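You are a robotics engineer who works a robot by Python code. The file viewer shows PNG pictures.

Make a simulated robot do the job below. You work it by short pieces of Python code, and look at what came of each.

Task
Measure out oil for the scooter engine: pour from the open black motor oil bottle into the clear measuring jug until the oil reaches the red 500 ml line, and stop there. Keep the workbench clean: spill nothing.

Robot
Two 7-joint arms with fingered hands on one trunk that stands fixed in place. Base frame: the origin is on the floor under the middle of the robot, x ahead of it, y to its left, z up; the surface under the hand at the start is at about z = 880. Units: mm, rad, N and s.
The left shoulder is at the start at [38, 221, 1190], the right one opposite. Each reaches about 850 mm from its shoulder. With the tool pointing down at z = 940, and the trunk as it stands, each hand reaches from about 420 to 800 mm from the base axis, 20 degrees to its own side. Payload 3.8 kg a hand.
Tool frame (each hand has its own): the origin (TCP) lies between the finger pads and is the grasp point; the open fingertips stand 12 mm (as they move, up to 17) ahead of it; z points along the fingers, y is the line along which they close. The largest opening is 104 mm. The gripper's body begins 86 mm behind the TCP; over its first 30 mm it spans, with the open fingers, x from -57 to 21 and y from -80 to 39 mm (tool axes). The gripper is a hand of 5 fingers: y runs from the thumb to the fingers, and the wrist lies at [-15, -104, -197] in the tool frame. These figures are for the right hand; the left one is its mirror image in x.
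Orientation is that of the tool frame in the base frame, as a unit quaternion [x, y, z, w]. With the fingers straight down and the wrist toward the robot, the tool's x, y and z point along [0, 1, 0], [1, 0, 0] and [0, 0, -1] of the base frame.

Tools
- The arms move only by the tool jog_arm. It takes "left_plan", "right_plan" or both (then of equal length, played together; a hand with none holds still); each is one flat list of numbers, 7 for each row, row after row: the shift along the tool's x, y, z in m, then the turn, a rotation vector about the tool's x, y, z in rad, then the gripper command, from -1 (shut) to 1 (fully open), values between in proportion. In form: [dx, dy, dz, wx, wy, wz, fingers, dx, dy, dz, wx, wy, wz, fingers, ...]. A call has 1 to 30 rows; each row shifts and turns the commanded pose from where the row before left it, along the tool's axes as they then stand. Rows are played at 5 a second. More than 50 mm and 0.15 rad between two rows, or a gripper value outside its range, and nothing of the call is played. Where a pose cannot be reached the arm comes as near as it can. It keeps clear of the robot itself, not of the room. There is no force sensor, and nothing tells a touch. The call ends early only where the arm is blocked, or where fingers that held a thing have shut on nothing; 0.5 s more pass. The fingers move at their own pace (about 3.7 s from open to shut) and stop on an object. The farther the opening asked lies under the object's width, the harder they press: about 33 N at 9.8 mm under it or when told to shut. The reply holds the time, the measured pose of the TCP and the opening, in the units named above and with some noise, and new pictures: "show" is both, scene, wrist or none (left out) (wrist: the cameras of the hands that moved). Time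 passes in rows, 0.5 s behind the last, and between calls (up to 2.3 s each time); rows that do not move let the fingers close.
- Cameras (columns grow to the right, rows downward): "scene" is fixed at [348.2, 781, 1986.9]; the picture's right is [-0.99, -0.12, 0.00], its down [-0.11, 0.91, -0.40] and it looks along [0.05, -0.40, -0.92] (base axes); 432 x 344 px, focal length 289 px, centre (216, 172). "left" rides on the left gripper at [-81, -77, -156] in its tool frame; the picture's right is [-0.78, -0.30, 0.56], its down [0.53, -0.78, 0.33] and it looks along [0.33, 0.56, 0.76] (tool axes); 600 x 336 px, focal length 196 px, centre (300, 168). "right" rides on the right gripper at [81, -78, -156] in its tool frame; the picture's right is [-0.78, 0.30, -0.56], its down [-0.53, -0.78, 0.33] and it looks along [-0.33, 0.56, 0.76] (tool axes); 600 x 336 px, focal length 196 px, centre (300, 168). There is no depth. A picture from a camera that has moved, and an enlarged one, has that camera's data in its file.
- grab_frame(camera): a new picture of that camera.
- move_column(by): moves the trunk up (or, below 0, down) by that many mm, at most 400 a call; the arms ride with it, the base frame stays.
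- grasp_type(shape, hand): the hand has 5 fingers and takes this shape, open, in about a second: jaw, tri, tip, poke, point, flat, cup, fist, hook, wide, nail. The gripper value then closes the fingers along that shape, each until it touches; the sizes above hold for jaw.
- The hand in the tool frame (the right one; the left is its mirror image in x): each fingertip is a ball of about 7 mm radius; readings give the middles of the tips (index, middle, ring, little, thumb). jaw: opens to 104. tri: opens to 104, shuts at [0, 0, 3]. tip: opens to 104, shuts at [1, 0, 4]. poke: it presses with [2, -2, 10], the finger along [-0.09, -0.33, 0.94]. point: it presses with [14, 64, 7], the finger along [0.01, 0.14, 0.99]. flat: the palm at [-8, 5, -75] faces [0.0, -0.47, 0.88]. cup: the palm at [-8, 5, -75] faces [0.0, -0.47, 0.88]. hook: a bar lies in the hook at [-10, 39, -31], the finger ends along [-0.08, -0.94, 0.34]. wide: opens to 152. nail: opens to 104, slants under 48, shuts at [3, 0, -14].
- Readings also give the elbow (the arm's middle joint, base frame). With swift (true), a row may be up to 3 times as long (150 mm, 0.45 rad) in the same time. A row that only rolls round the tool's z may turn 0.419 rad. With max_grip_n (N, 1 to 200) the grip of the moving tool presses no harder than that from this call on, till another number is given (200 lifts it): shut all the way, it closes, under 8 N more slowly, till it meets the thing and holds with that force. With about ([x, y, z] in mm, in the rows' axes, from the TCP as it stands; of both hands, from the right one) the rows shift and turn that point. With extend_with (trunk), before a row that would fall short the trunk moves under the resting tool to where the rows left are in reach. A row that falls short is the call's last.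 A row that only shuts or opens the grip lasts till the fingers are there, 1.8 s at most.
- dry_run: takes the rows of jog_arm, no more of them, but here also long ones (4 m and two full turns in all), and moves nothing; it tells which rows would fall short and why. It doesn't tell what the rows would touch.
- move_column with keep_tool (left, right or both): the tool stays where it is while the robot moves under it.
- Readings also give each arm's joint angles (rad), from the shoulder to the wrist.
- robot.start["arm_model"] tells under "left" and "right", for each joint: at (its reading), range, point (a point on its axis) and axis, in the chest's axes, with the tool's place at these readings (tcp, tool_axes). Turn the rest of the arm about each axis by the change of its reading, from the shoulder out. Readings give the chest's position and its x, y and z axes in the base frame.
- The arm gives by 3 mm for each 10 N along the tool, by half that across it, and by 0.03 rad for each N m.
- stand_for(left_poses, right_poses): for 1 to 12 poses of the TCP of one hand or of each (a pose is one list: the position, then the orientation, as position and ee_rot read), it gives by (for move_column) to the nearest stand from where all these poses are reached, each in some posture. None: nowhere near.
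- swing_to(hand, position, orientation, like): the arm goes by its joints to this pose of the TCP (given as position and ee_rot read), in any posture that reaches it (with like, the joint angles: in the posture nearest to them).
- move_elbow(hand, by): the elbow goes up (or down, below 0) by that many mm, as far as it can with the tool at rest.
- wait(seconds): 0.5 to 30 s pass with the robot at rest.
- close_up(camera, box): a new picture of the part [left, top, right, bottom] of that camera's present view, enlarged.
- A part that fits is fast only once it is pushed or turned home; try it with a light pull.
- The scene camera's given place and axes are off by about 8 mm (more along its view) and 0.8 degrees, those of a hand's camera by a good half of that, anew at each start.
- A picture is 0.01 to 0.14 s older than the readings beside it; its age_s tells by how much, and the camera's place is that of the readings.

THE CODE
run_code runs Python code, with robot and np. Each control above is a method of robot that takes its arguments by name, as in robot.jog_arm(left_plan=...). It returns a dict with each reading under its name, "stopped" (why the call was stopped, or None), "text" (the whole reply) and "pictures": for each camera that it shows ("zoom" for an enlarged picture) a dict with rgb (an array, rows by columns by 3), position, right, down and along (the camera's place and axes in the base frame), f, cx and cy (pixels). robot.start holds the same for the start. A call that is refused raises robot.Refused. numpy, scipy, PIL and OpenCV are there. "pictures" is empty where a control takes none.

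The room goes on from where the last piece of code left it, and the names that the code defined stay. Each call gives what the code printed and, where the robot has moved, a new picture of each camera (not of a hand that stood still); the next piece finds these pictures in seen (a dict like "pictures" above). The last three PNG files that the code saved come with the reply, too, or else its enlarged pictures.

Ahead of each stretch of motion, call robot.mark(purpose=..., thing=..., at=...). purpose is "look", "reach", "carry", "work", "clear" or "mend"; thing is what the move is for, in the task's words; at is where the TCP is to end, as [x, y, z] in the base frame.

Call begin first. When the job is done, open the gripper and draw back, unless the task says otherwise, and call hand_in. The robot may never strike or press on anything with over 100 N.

Request:
begin()

```text
The code runs in /workdir/runs/start0.
clock: 0.0
left_position: [328.6, 498.6, 1237.8]
left_ee_rot: [0.708, 0.707, 0.001, 0.0]
left_gripper_width: 103.8
left_shape: jaw
left_fingertips: [[-5.9, 57.9, 2.6], [11.8, 59.4, 4.0], [28.2, 60.5, 0.5], [43.7, 57.4, -19.0], [-0.4, -58.8, 1.9]]
left_joint angles: [-0.122, 1.381, 1.197, 1.84, 1.536, -1.915, 0.098]
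left_elbow: [42.5, 509.0, 1158.9]
right_position: [509.5, 9.9, 1294.3]
right_ee_rot: [0.707, 0.707, 0.0, -0.001]
right_gripper_width: 103.7
right_shape: jaw
right_fingertips: [[6.4, 57.7, 3.0], [-10.1, 58.7, 3.3], [-28.4, 59.3, -0.3], [-43.0, 57.1, -18.5], [0.2, -59.3, 1.6]]
right_joint angles: [2.288, 0.286, -1.477, 1.346, -1.613, 1.649, -2.086]
right_elbow: [269.3, -275.7, 1361.9]
trunk travel left (down, up): [-266.0, 191.0]
chest position: [-1.8, 0.4, 1194.5]
chest axes: [[0.9953, -0.0002, -0.0969], [0.0002, 1.0, -0.0001], [0.0969, 0.0001, 0.9953]]
at 0 s; pictures: scene, right, left
```

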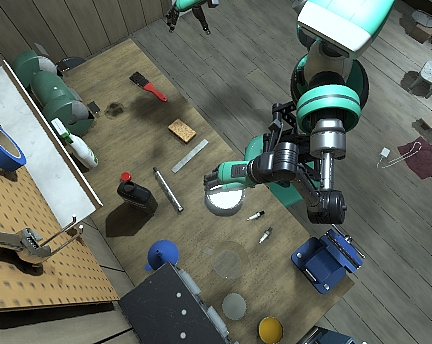

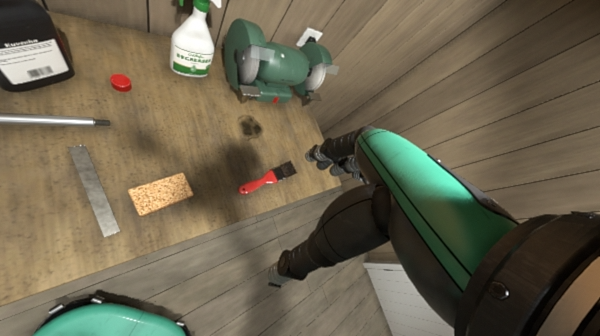

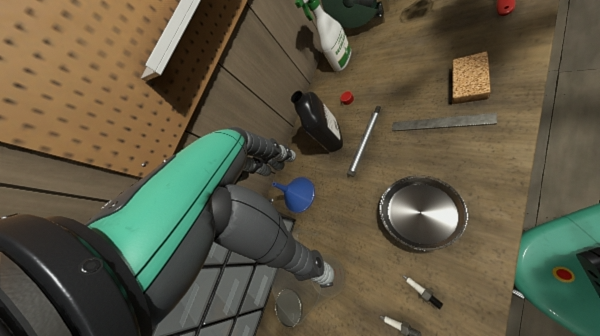

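```python
from PIL import Image
import json
s=robot.start
print(s.keys())
for k,v in s['pictures'].items():
    print(k,{a:(b if a!='rgb' else b.shape) for a,b in v.items()})
print(json.dumps(s['arm_model']))
def save(p,name,sc=1):
    im=Image.fromarray(p['rgb'])
    if sc!=1: im=im.resize((int(im.width*sc),int(im.height*sc)),Image.LANCZOS)
    im.save(name)
r=robot.close_up(camera='scene',box=[0,0,432,344]); p=r['pictures']['zoom']; print({a:(b if a!='rgb' else b.shape) for a,b in p.items()}); save(p,'a.png')
r=robot.close_up(camera='scene',box=[100,155,190,235]); zb=r['pictures']['zoom']; save(zb,'b.png')
r=robot.close_up(camera='scene',box=[180,225,300,325]); zj=r['pictures']['zoom']; save(zj,'c.png')
print({a:(b if a!='rgb' else b.shape) for a,b in zj.items()})
```

```text
dict_keys(['stopped', 'text', 'clock', 'left_position', 'left_ee_rot', 'left_gripper_width', 'left_shape', 'left_fingertips', 'left_joint angles', 'left_elbow', 'right_position', 'right_ee_rot', 'right_gripper_width', 'right_shape', 'right_fingertips', 'right_joint angles', 'right_elbow', 'trunk travel left (down, up)', 'chest position', 'chest axes', 'pictures', 'arm_model'])
scene {'position': array([ 348.2,  781. , 1986.9]), 'right': array([-0.9934, -0.1151,  0.    ]), 'down': array([-0.1054,  0.9099, -0.4012]), 'along': array([ 0.0462, -0.3985, -0.916 ]), 'f': 288.8, 'cx': 216.0, 'cy': 172.0, 'age_s': 0.046, 'rgb': (344, 432, 3)}
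right {'position': array([ 432.1,   91.3, 1449. ]), 'right': array([ 0.2969, -0.7757,  0.5569]), 'down': array([-0.7773, -0.5351, -0.3309]), 'along': array([ 0.5546, -0.3346, -0.7618]), 'f': 196.1, 'cx': 300.0, 'cy': 168.0, 'age_s': 0.027, 'rgb': (336, 600, 3)}
left {'position': array([ 251.6,  414.8, 1392.9]), 'right': array([-0.2979, -0.7758, -0.5561]), 'down': array([-0.776 ,  0.5362, -0.3322]), 'along': array([ 0.556 ,  0.3326, -0.7618]), 'f': 196.1, 'cx': 300.0, 'cy': 168.0, 'age_s': 0.037, 'rgb': (336, 600, 3)}
{"left": {"at": [-0.1213, 1.38108, 1.19677, 1.84045, 1.53519, -1.91445, 0.09756], "range": [[-1.15192, 2.96706], [-0.40143, 2.56563], [-2.56563, 2.56563], [0.03491, 2.51327], [-2.86234, 2.86234], [-2.00713, 2.00713], [-3.00197, 3.00197]], "point": [[39.7, 151.9, 0.3], [39.7, 220.9, 0.3], [37.8, 307.0, -16.1], [47.1, 512.9, -28.8], [98.7, 532.6, 65.2], [201.8, 512.0, 261.9], [239.0, 511.9, 221.4]], "axis": [[0.0, -1.0, -0.0001], [0.9927, 0.0, -0.1208], [0.0228, -0.9821, 0.187], [0.8807, -0.0688, -0.4687], [-0.4622, 0.0925, -0.882], [-0.0727, -0.9952, -0.0663], [-0.6764, 0.0003, 0.7365]], "slides": [false, false, false, false, false, false, false], "tcp": [324.8, 496.9, 75.7], "tool_axes": [[0.0009, 1.0, 0.0004], [0.9953, -0.001, 0.097], [0.097, 0.0003, -0.9953]]}, "right": {"at": [2.28795, 0.28571, -1.47672, 1.34495, -1.61321, 1.65003, -2.08532], "range": [[-1.15192, 2.96706], [-0.40143, 2.56563], [-2.56563, 2.56563], [0.03491, 2.51327], [-2.86234, 2.86234], [-2.00713, 2.00713], [-3.00197, 3.00197]], "point": [[39.8, -152.2, 0.2], [39.8, -221.3, 0.2], [103.1, -246.0, 55.5], [255.3, -275.3, 191.9], [307.5, -198.7, 249.4], [376.1, -5.1, 336.4], [413.3, -5.1, 295.8]], "axis": [[0.0, -1.0, -0.0001], [0.6574, 0.0001, -0.7536], [0.723, -0.2819, 0.6307], [-0.6744, -0.0903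, 0.7328], [0.3077, 0.8678, 0.3901], [-0.642, 0.492, -0.588], [0.6757, 0.0006, -0.7372]], "slides": [false, false, false, false, false, false, false], "tcp": [499.0, 10.0, 150.1], "tool_axes": [[-0.0005, 1.0, 0.0004], [0.9954, 0.0004, 0.096], [0.096, 0.0005, -0.9954]]}}
{'position': array([ 348.2,  781. , 1986.9]), 'right': array([-0.9934, -0.1151,  0.    ]), 'down': array([-0.1054,  0.9099, -0.4012]), 'along': array([ 0.0462, -0.3985, -0.916 ]), 'f': 288.8, 'cx': 216.0, 'cy': 172.0, 'age_s': 0.046, 'rgb': (344, 432, 3)}
{'position': array([ 348.2,  781. , 1986.9]), 'right': array([-0.9934, -0.1151,  0.    ]), 'down': array([-0.1054,  0.9099, -0.4012]), 'along': array([ 0.0462, -0.3985, -0.916 ]), 'f': 993.6, 'cx': 133.4, 'cy': -182.3, 'age_s': 0.046, 'rgb': (344, 432, 3)}
at 0 s; pictures: a.png, b.png, c.png
```

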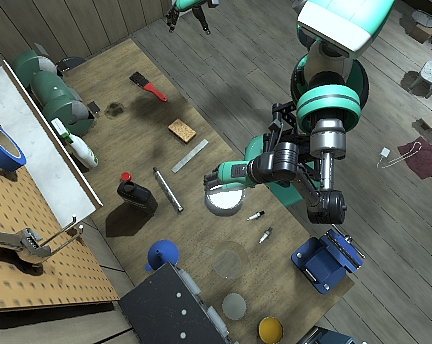

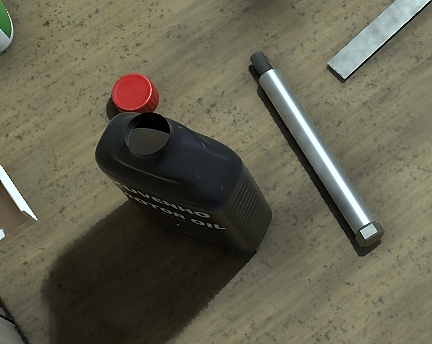

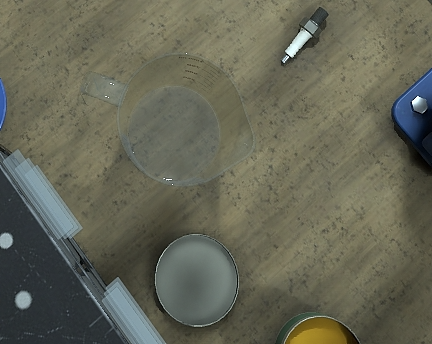

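```python
def ray(p,u,v):
    d=p['along']+p['right']*(u-p['cx'])/p['f']+p['down']*(v-p['cy'])/p['f']
    return np.array(p['position'],float),d/np.linalg.norm(d)
def onz(p,u,v,z=880):
    o,d=ray(p,u,v); return o+d*(z-o[2])/d[2]
def proj(p,X):
    d=np.asarray(X,float)-p['position']; w=d@p['along']
    return np.stack([p['cx']+p['f']*(d@p['right'])/w,p['cy']+p['f']*(d@p['down'])/w],-1)
def tri(*obs):
    A=np.zeros((3,3));b=np.zeros(3);R=[]
    for p,u,v in obs:
        o,d=ray(p,u,v);M=np.eye(3)-np.outer(d,d);A+=M;b+=M@o;R.append((o,M))
    X=np.linalg.solve(A,b)
    return X,[float(np.linalg.norm(M@(X-o))) for o,M in R]
np.set_printoptions(precision=3,suppress=True,linewidth=160)
S=s['pictures']['scene']
for n,(u,v) in dict(c1=(130,39),c2=(355,280),jug=(228,262),bot=(140,203),funnel=(163,254),tray=(225,198),jar=(234,306),vise=(325,262)).items(): print(n,onz(S,u,v))
def zoom(cam,box,name,sc=2):
    r=robot.close_up(camera=cam,box=box); p=r['pictures']['zoom']; save(p,name,sc); return p
zj=zoom('scene',[196,232,262,285],'a.png',2.5)
zlb=zoom('left',[265,80,385,160],'b.png')
zlj=zoom('left',[265,230,385,320],'c.png')
```

```text
c1 [ 939.402 -404.646  880.   ]
c2 [-141.21   663.013  880.   ]
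jug [318.51  653.698 880.   ]
bot [690.182 468.756 880.   ]
funnel [561.624 653.077 880.   ]
tray [354.889 408.781 880.   ]
jar [283.302 797.581 880.   ]
vise [-36.258 612.593 880.   ]
at 0 s; pictures: a.png, b.png, c.png
```

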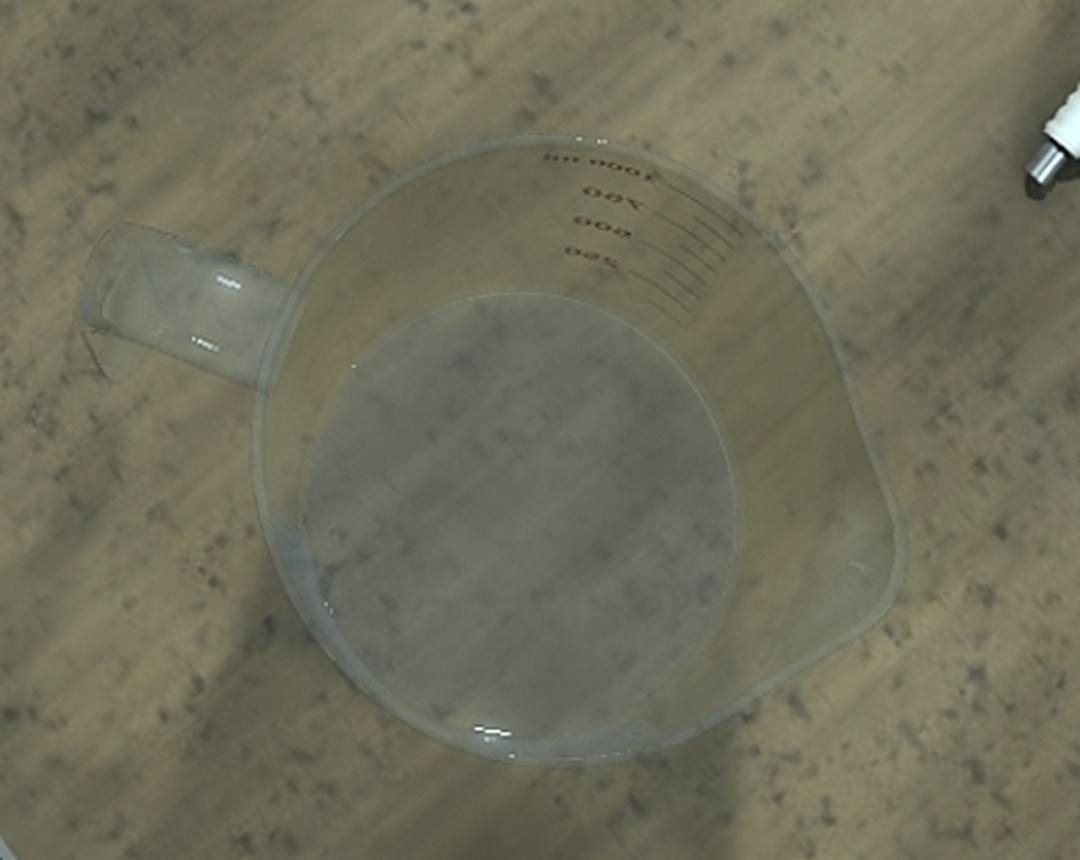

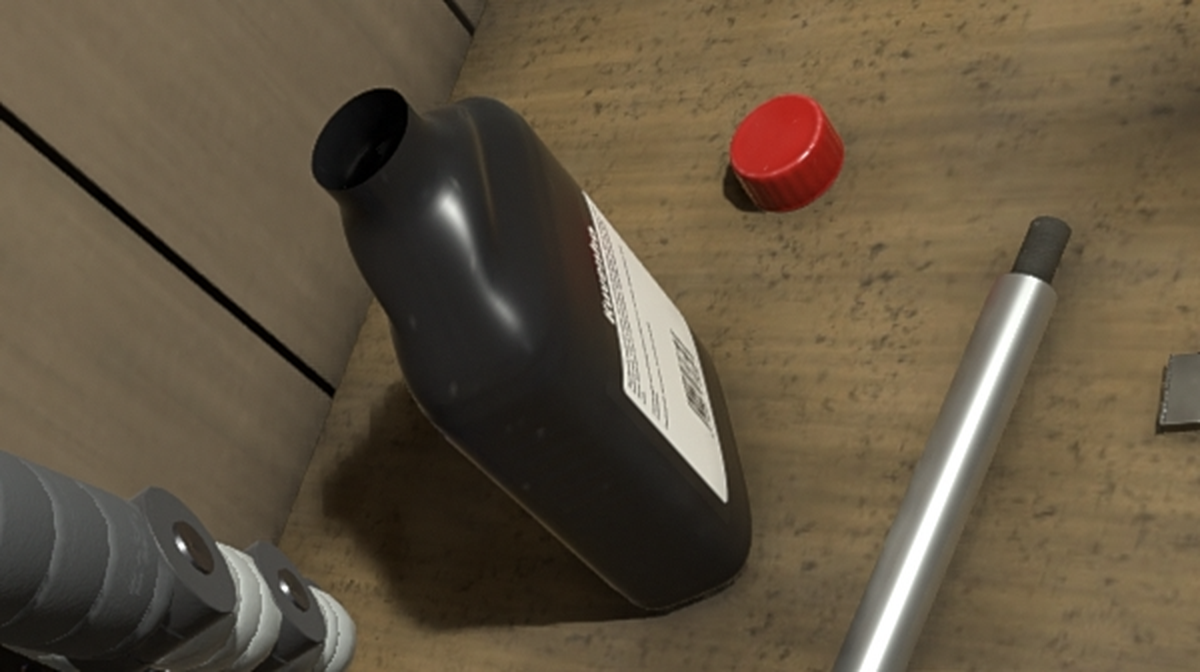

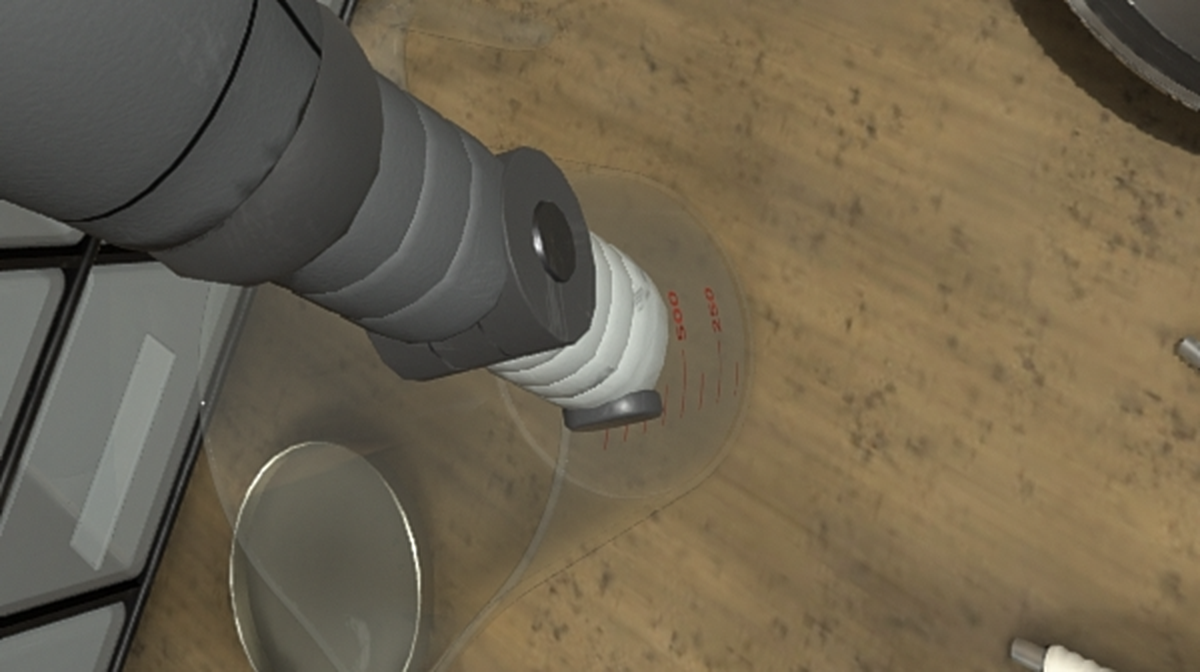

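```python
zsb=zoom('scene',[108,163,180,220],'a.png',2.5)
zrb=zoom('right',[0,0,160,140],'b.png')
zl=zoom('left',[240,0,600,336],'c.png',2.5)
for p in (zsb,zrb,zl): print({a:(b if a!='rgb' else b.shape) for a,b in p.items()})
```

```text
{'position': array([ 348.2,  781. , 1986.9]), 'right': array([-0.993, -0.115,  0.   ]), 'down': array([-0.105,  0.91 , -0.401]), 'along': array([ 0.046, -0.399, -0.916]), 'f': 1733.1, 'cx': 648.0, 'cy': 55.0, 'age_s': 0.046, 'rgb': (344, 432, 3)}
{'position': array([ 432.1,   91.3, 1449. ]), 'right': array([ 0.297, -0.776,  0.557]), 'down': array([-0.777, -0.535, -0.331]), 'along': array([ 0.555, -0.335, -0.762]), 'f': 470.6, 'cx': 720.0, 'cy': 403.2, 'age_s': 0.027, 'rgb': (336, 600, 3)}
{'position': array([ 251.6,  414.8, 1392.9]), 'right': array([-0.298, -0.776, -0.556]), 'down': array([-0.776,  0.536, -0.332]), 'along': array([ 0.556,  0.333, -0.762]), 'f': 196.1, 'cx': 300.0, 'cy': 168.0, 'age_s': 0.037, 'rgb': (336, 600, 3)}
at 0 s; pictures: a.png, b.png, c.png
```

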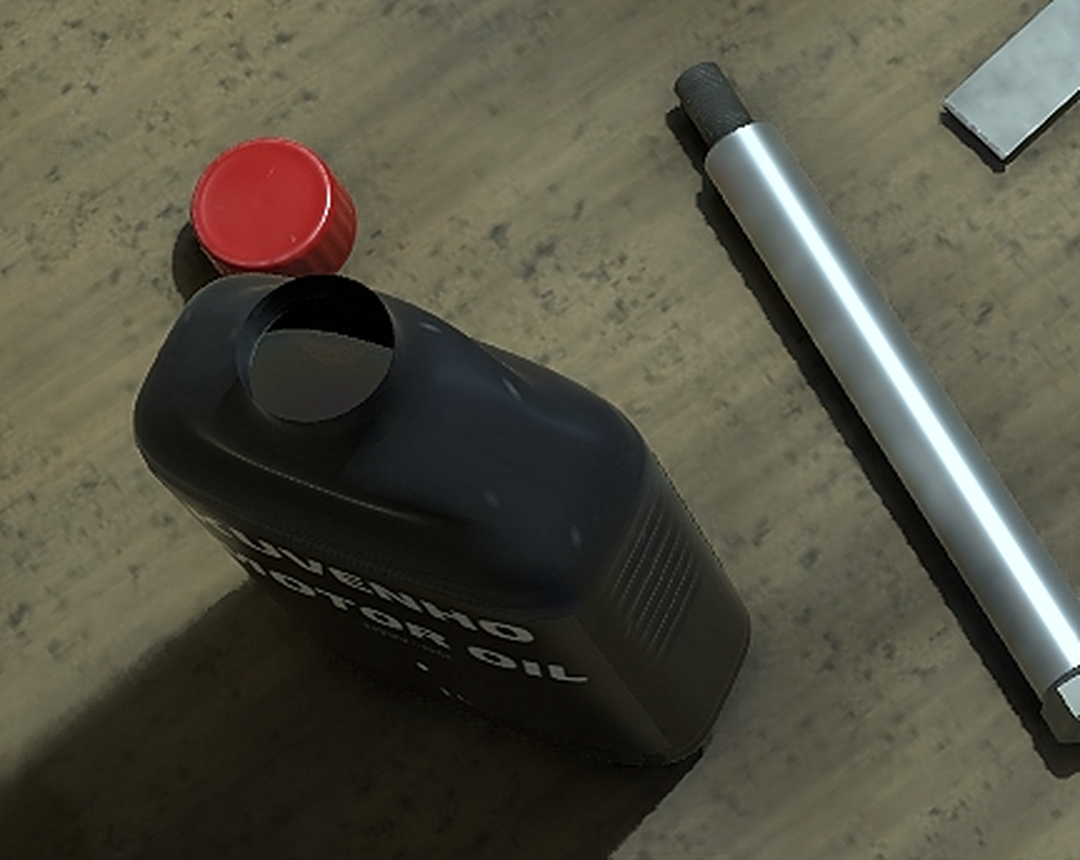

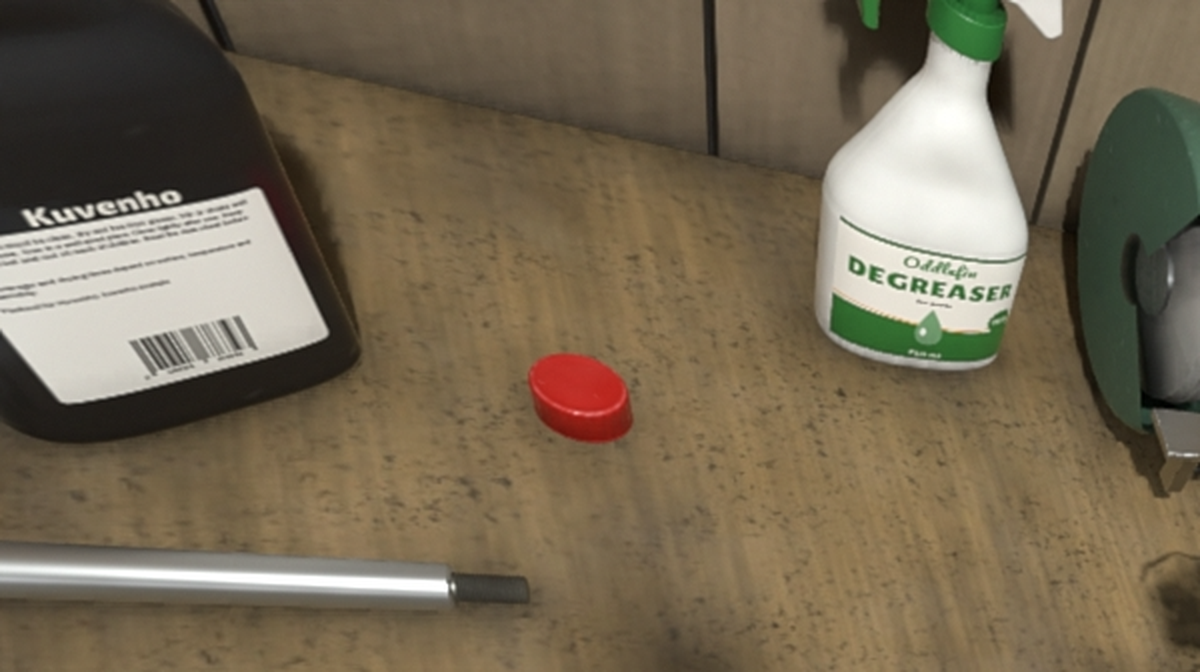

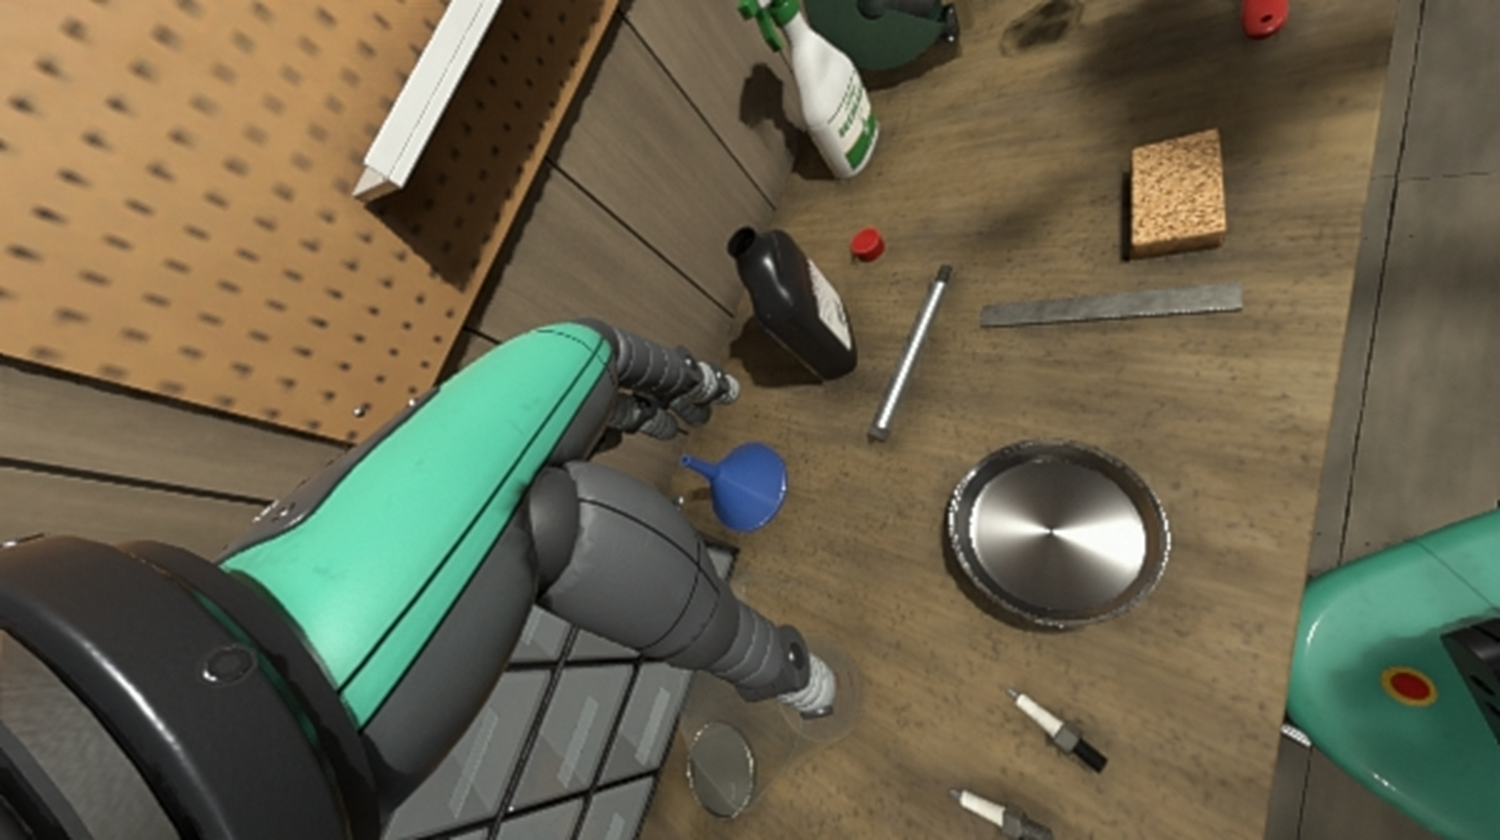

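```python
import cv2,time
def mosaic(cam,k=3):
    base=robot.grab_frame(camera=cam)['pictures']; base=base[list(base)[0]]
    H,W=base['rgb'].shape[:2]
    out=np.zeros((H*k,W*k,3),np.uint8)
    for i in range(k):
        for j in range(k):
            p=robot.close_up(camera=cam,box=[W*j/k,H*i/k,W*(j+1)/k,H*(i+1)/k])['pictures']['zoom']
            out[i*H:(i+1)*H,j*W:(j+1)*W]=p['rgb']
            if i==j: print(p['f'],p['cx']+j*W,p['cy']+i*H)
    q=dict(base); q['rgb']=out; q['f']=p['f']; q['cx']=W*k/2; q['cy']=H*k/2
    return q
t=time.time()
MS=mosaic('scene',4); ML=mosaic('left',3); MR=mosaic('right',3)
print(time.time()-t)
save(MS,'a.png');save(ML,'b.png');save(MR,'c.png')
```

```text
1155.4 864.0 688.0
1155.4 864.0 688.0
1155.4 864.0 688.0
1155.4 864.0 688.0
588.3 900.0 504.0
588.3 900.0 504.0
588.3 900.0 504.0
588.3 900.0 504.0
588.3 900.0 504.0
588.3 900.0 504.0
8.893941402435303
at 0 s; pictures: a.png, b.png, c.png
```

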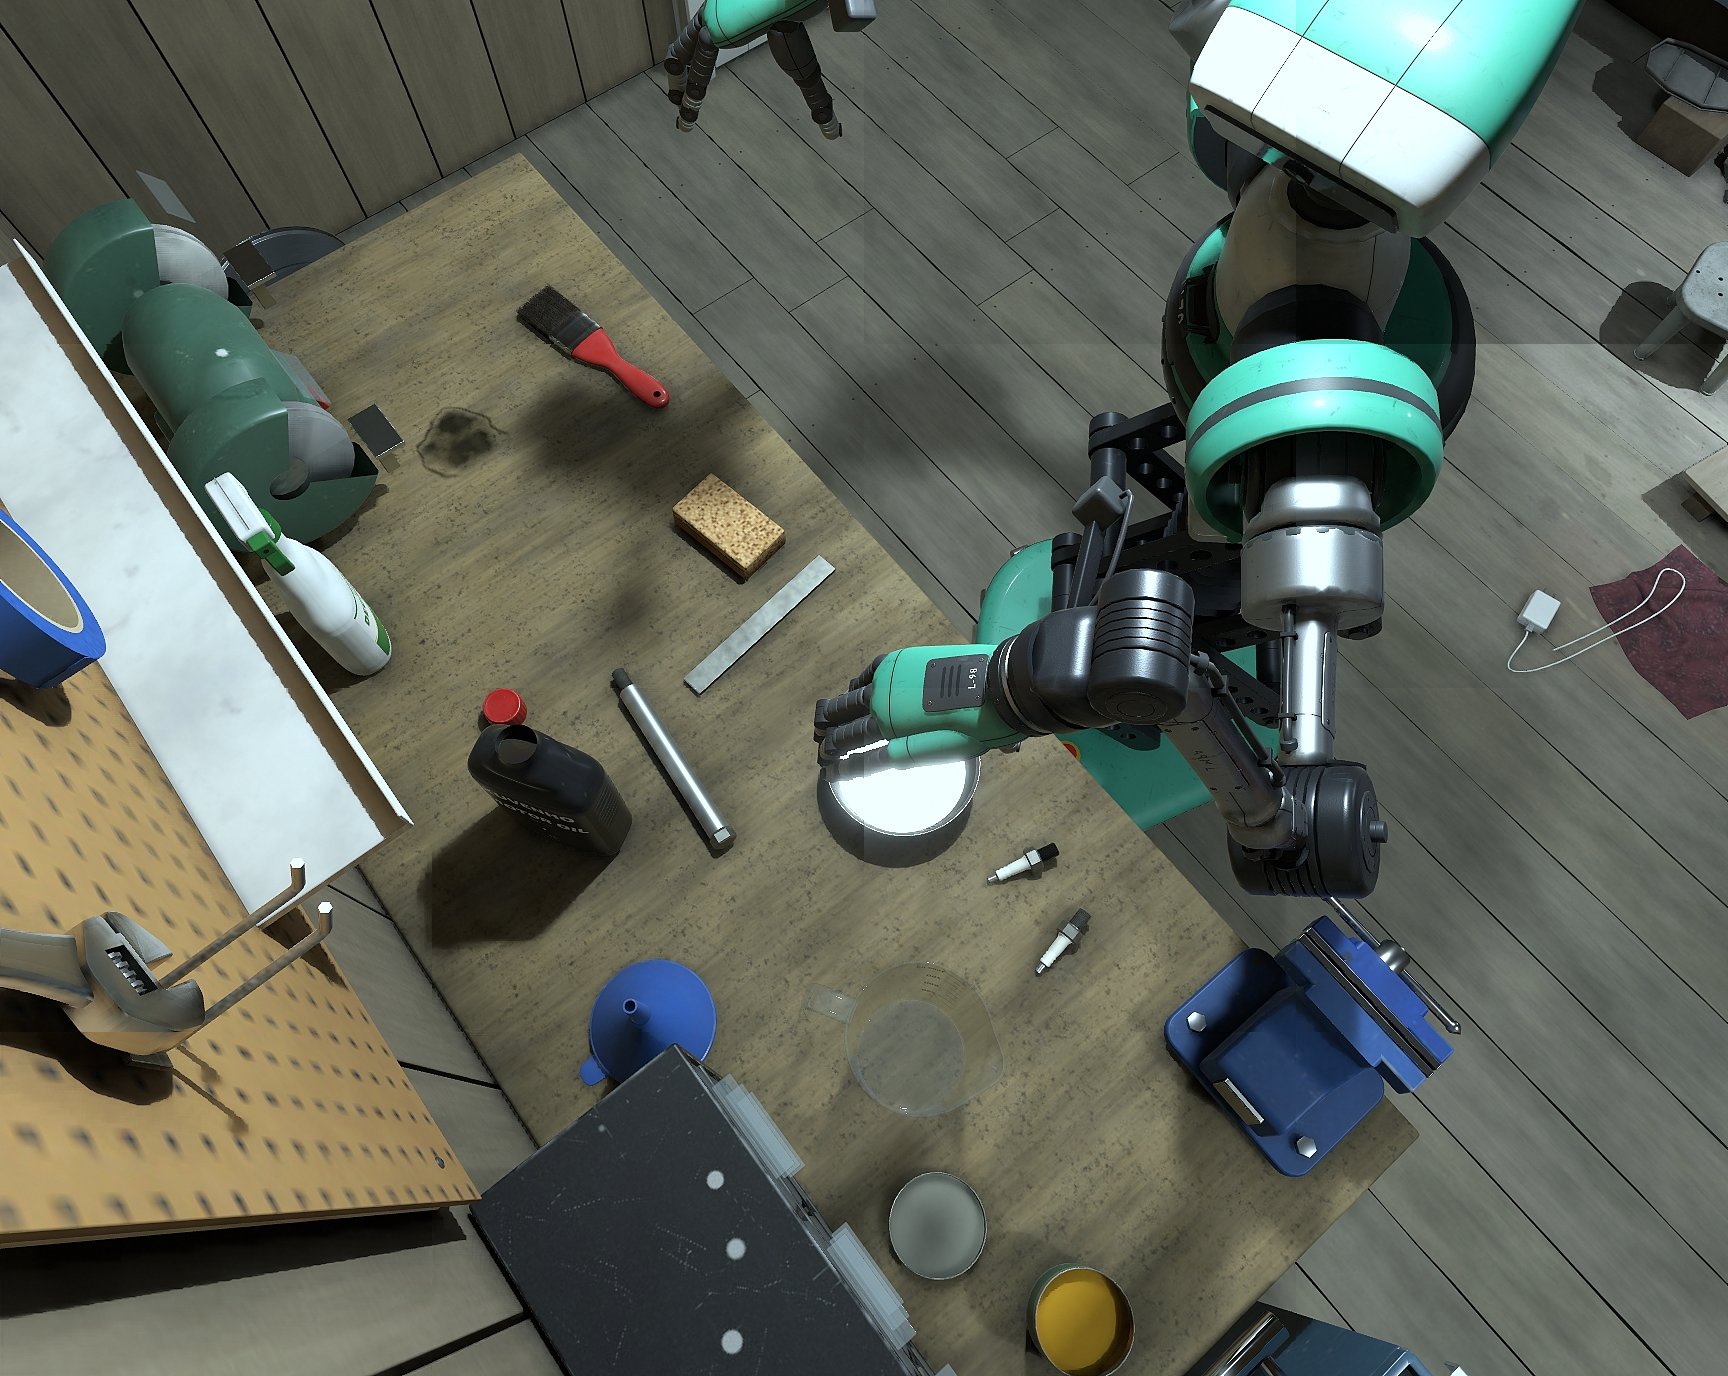

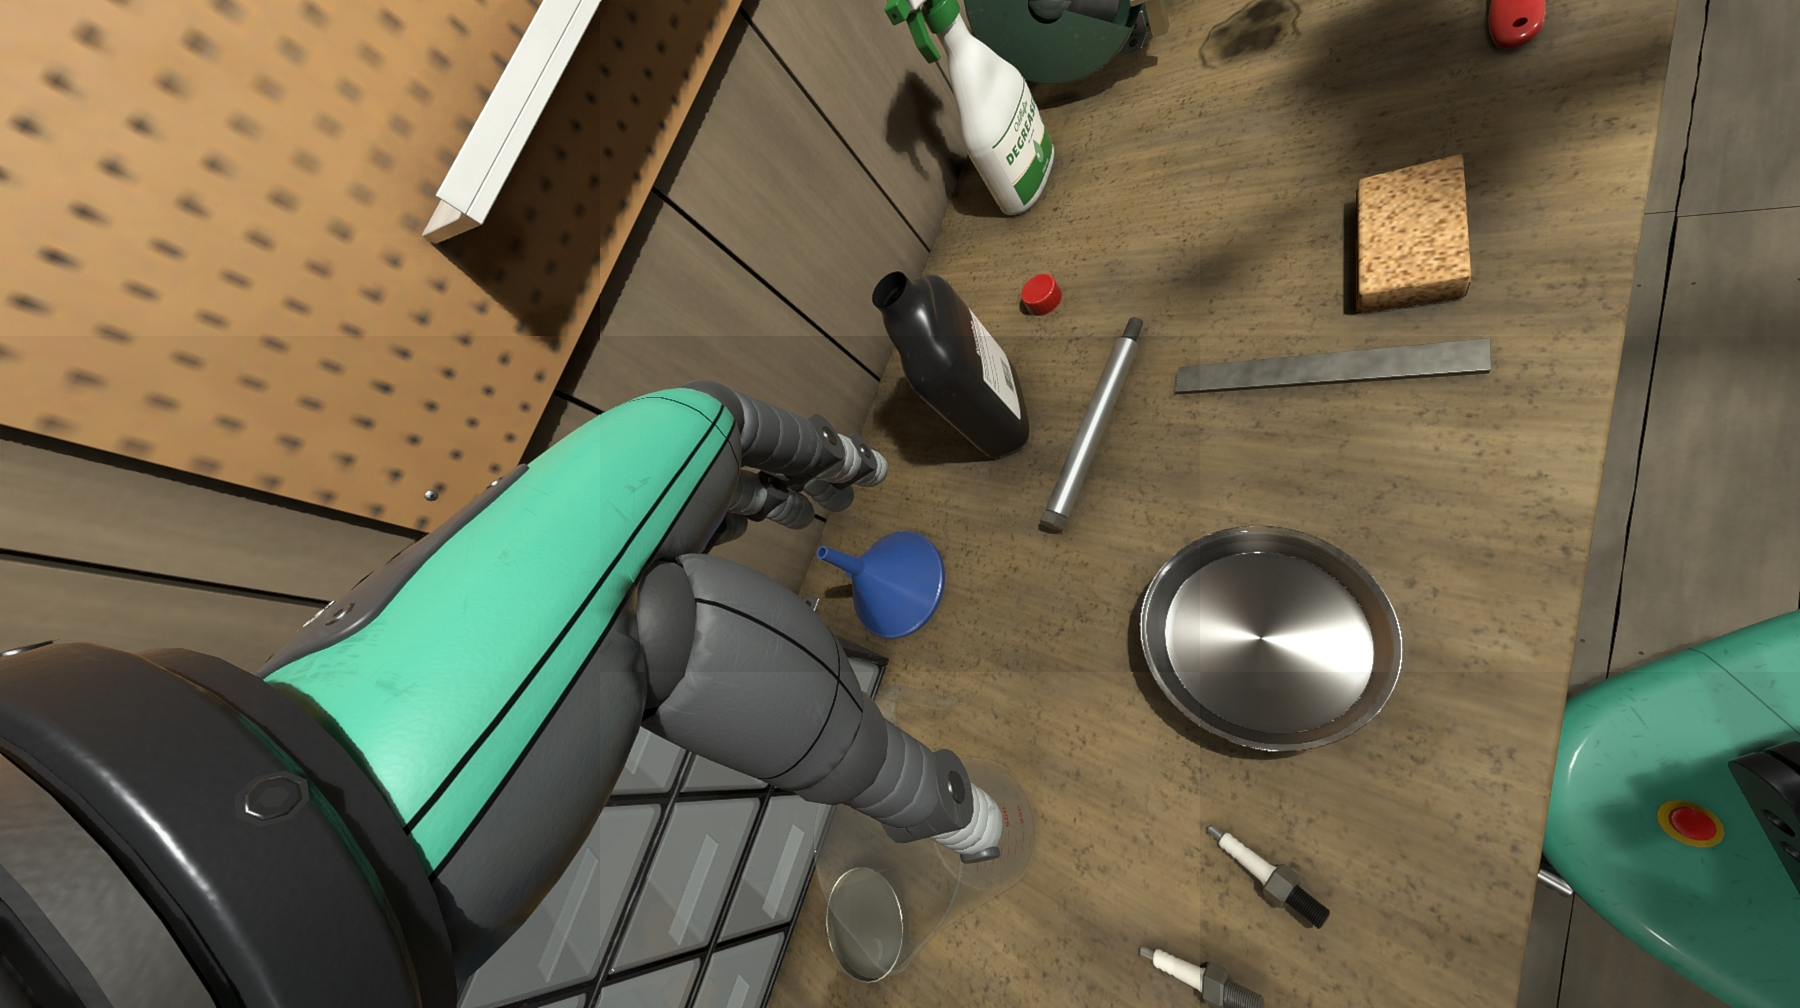

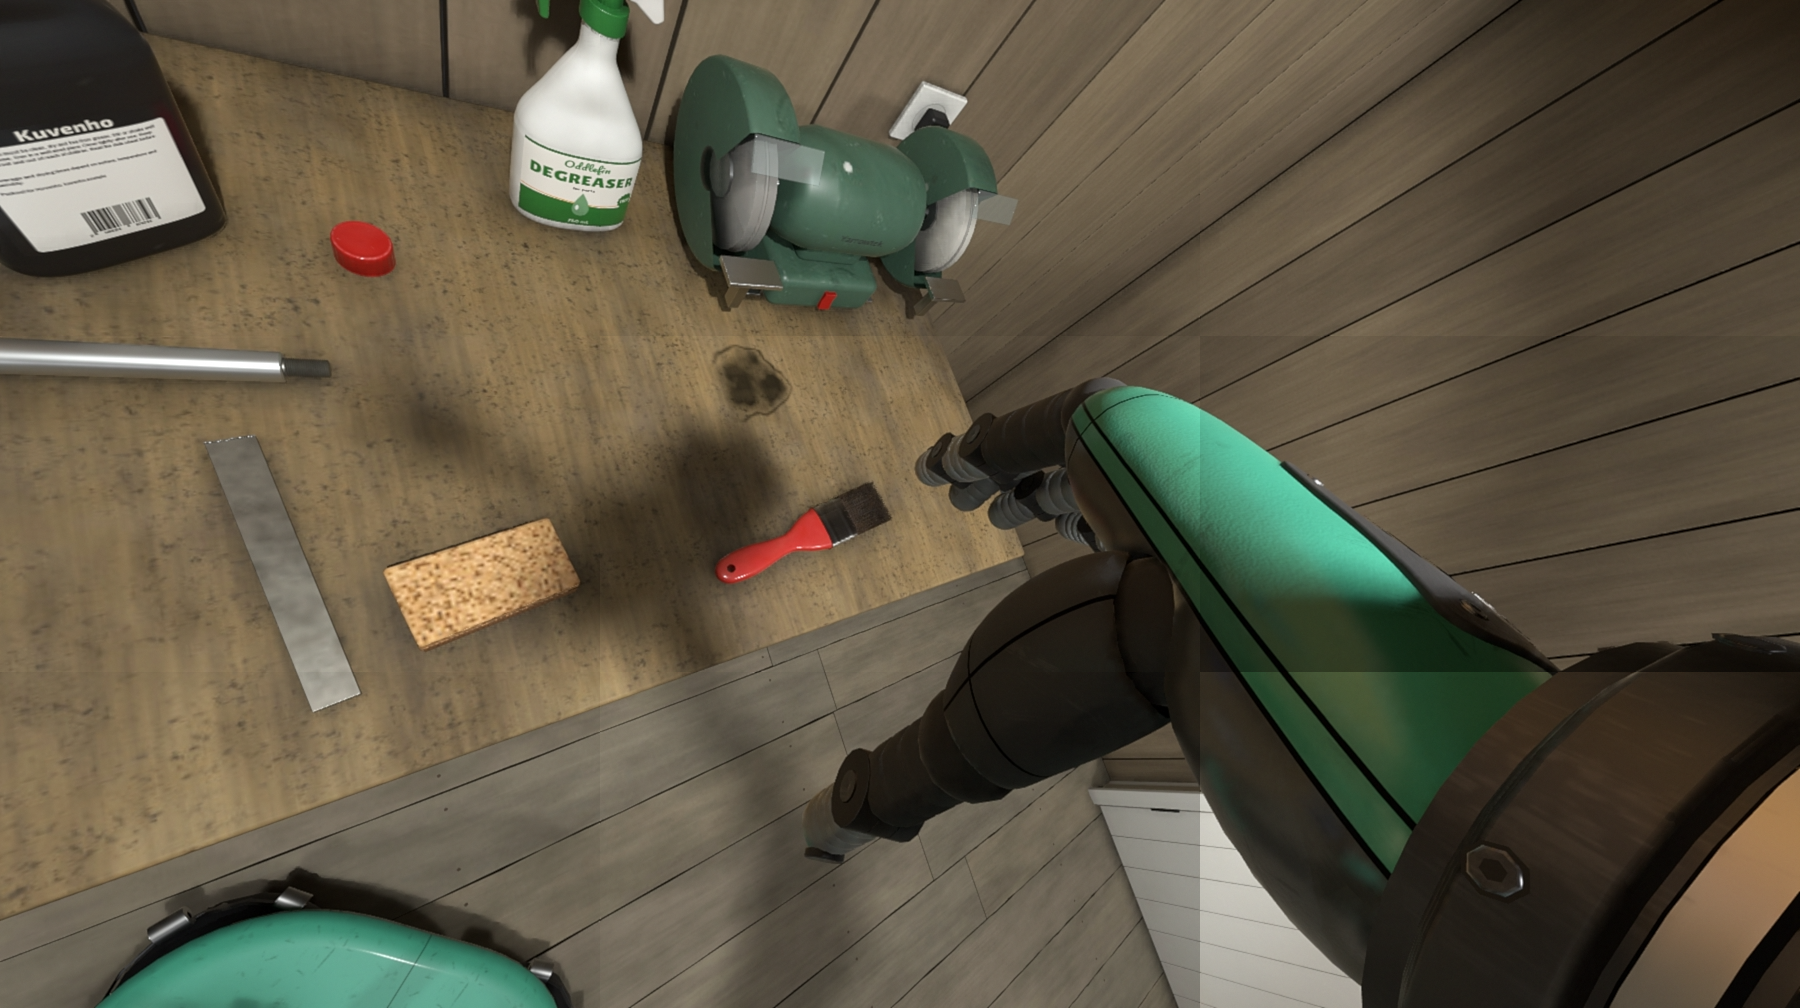

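```python
from scipy.spatial.transform import Rotation as Rot
from scipy.optimize import least_squares
LM={'rA':{'S':(684,679),'L':(1177,368),'R':(256,435)},
'rB':{'S':(698,693),'L':(1176,392),'R':(205,442)},
'rC':{'S':(820,556),'L':(1489,339),'R':(360,693)},
'rD':{'S':(835,569),'L':(1490,370),'R':(313,711)},
'cap':{'S':(502.5,705.5),'L':(1038,289),'R':(361,240)},
'brush':{'S':(657,394),'L':(1521,21),'R':(731,568)},
's1':{'S':(711,474),'L':(1464,155),'R':(580,583)},
's2':{'S':(673,508),'L':(1359,179),'R':(549,518)},
's3':{'S':(746,567),'L':(1360,293),'R':(385,570)},
's4':{'S':(784,531),'L':(1471,276),'R':(422,645)},
'corner':{'S':(523,153),'R':(1024,555)},
'funnel':{'S':(629,1005),'L':(822,552)},
'sp1':{'S':(989,881),'L':(1209,829)},
'sp2':{'S':(1037,972),'L':(1142,951)},
'mouth':{'S':(517.5,745.5),'L':(890,290)},
'shelf':{'S':(412,824),'L':(437,195)},
}
C={'S':MS,'L':ML,'R':MR}
for n,o in LM.items(): print(n,*tri(*[(C[k],*uv) for k,uv in o.items()]))
Rr=Rot.from_quat(s['right_ee_rot']); Rl=Rot.from_quat(s['left_ee_rot'])
print(proj(MS,Rr.apply(s['right_fingertips'])+s['right_position']))
print(proj(MS,Rl.apply(s['left_fingertips'])+s['left_position']))
print(proj(MR,Rr.apply(s['right_fingertips'])+s['right_position']))
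print(proj(ML,Rl.apply(s['left_fingertips'])+s['left_position']))
```

```text
rA [572.592 327.905 898.565] [17.292964774091615, 9.713567301862932, 8.152139845618644]
rB [553.528 341.895 899.695] [18.82562355719769, 10.950978216975317, 8.455037617523509]
rC [451.792 170.585 904.104] [17.44658370715715, 10.98632116068335, 7.165633345990623]
rD [433.087 184.901 904.91 ] [18.004536509914285, 11.790061262135675, 6.931532801150962]
cap [745.533 383.749 909.737] [18.232169673461936, 8.437148347716791, 10.43410710517904]
brush [663.311 -13.967 902.456] [21.23994979927395, 8.830683617764805, 13.138572464662621]
s1 [579.833  93.292 918.079] [20.294923475156388, 10.353157683472384, 10.71167644515699]
s2 [614.286 142.291 919.673] [19.179690766007692, 9.385118199543761, 10.423884338384507]
s3 [524.789 204.829 923.072] [18.110629417741162, 10.49680185372309, 8.304929296827412]
s4 [491.006 156.209 922.555] [18.45527155918154, 11.246325569024789, 7.878038426360569]
corner [ 927.65  -400.115  866.83 ] [18.807673458897906, 18.80767345889794]
funnel [ 547.808  667.694 1009.283] [10.916085942687113, 10.916085942687014]
sp1 [251.122 499.239 912.57 ] [10.930585388882992, 10.930585388882958]
sp2 [201.625 577.245 911.807] [10.385107908759192, 10.385107908759185]
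mouth [ 668.903  482.235 1086.893] [8.338901912396896, 8.338901912396915]
shelf [ 627.116  619.561 1347.158] [2.488041853821426, 2.488041853821452]
[[706.805 154.312]
 [709.03  140.105]
 [711.489 120.63 ]
 [714.402  89.395]
 [848.646 159.25 ]]
[[ 857.04   738.397]
 [ 851.854  762.597]
 [ 847.319  783.096]
 [ 848.759  796.03 ]
 [1024.069  763.897]]
[[ 927.839  470.144]
 [ 960.601  492.279]
 [1001.437  513.271]
 [1061.783  523.054]
 [ 829.807  809.327]]
[[865.646 475.813]
 [832.293 499.306]
 [795.239 516.484]
 [731.33  528.395]
 [964.087 813.259]]
at 0 s; pictures: none, as the robot has not moved
```

```python
z1=zoom('scene',[155,0,227,57],'a.png',2.5)
z2=zoom('scene',[195,150,267,207],'b.png',2.5)
print(z1['f'],z1['cx'],z1['cy'],z2['f'],z2['cx'],z2['cy'])
def adj(p,x):
    q=dict(p); R=Rot.from_rotvec(x[3:6])
    q['position']=np.array(p['position'])+x[:3]
    for k in('right','down','along'): q[k]=R.apply(p[k])
    return q
names=list(LM)
X0=np.array([tri(*[(C[k],*uv) for k,uv in LM[n].items()])[0] for n in names])
def res(x,extra=()):
    cams={k:adj(C[k],x[6*i:6*i+6]) for i,k in enumerate('SLR')}
    X=x[18:].reshape(-1,3); r=[]
    for n,P in zip(names,X):
        for k,uv in LM[n].items(): r+=list((proj(cams[k],P)-uv)/1.5)
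    for k,P,uv,sg in extra: r+=list((proj(cams[k],P)-uv)/sg)
    r+=list(x[0:3]/8)+list(x[3:6]/0.014)
    for i in(1,2): r+=list(x[6*i:6*i+3]/4)+list(x[6*i+3:6*i+6]/0.007)
    r+=list((X[:4,2]-X[:4,2].mean())/0.5)
    return np.array(r)
sol=least_squares(res,np.r_[np.zeros(18),X0.ravel()],loss='soft_l1',x_scale='jac')
print(sol.x[:18].reshape(3,6)); 
for n,P in zip(names,sol.x[18:].reshape(-1,3)): print(n,P)
print(np.round(sol.fun,1))
cS=sol.x[:6]
print(proj(adj(z1,cS),Rr.apply(s['right_fingertips'])+s['right_position'])*2.5)
print(proj(adj(z2,cS),Rl.apply(s['left_fingertips'])+s['left_position'])*2.5)
```

```text
1733.1 366.0 1032.0 1733.1 126.0 133.0
[[ 0.944 -7.989  0.359  0.018  0.018 -0.007]
 [-0.63   2.922 -0.886 -0.005 -0.004  0.001]
 [ 0.39  -0.974  0.79   0.001 -0.001  0.002]]
rA [566.171 331.908 895.421]
rB [546.938 346.369 895.537]
rC [445.954 173.575 895.539]
rD [426.966 187.852 895.538]
cap [736.274 387.411 910.526]
brush [651.554  -4.81  907.554]
s1 [571.617  98.227 917.039]
s2 [606.48  147.302 918.299]
s3 [518.703 208.853 917.744]
s4 [484.722 159.574 916.563]
corner [ 888.982 -359.089  891.673]
funnel [ 537.855  670.708 1010.538]
sp1 [240.82  504.772 890.267]
sp2 [189.502 585.409 887.518]
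mouth [ 650.06   487.134 1095.639]
shelf [ 614.887  619.541 1346.781]
[-0.4 -0.1  0.7 -0.4 -0.5 -0.3  1.1  0.5 -0.8 -0.5  0.3  0.3 -0.6 -0.2  0.2  0.5  0.  -0.1  0.   0.2 -0.1  0.   0.1  0.1  0.5  0.2 -0.3 -0.   0.3 -0.1  0.2
 -0.3  0.1  0.2  0.1 -0.4  0.8 -0.4 -0.6  0.   0.2  0.2 -0.4  0.2  0.7  0.1 -0.1 -0.4 -0.4  0.4  0.4 -0.1 -0.1 -0.1  0.  -0.1 -0.5 -0.2  0.   0.7 -0.1 -0.2
 -0.3  0.1  0.6  0.6  0.1 -1.4 -0.5 -0.1  0.   0.3 -0.2 -0.   0.   0.1  0.2  0.5  0.1 -0.5 -0.3 -1.1 -0.2  1.   0.1 -1.   0.   1.3  1.3 -0.5 -0.2  0.7 -0.2
 -0.8 -0.6  0.1  0.1 -0.2  0.2  0.2 -0.1  0.2 -0.2  0.1  0.1  0.1]
[[242.905 498.375]
 [251.252 443.66 ]
 [260.428 368.767]
 [271.199 249.034]
 [782.89  521.705]]
[[215.483 477.73 ]
 [196.006 568.959]
 [178.983 646.456]
 [184.42  696.336]
 [842.119 573.226]]
at 0 s; pictures: a.png, b.png
```

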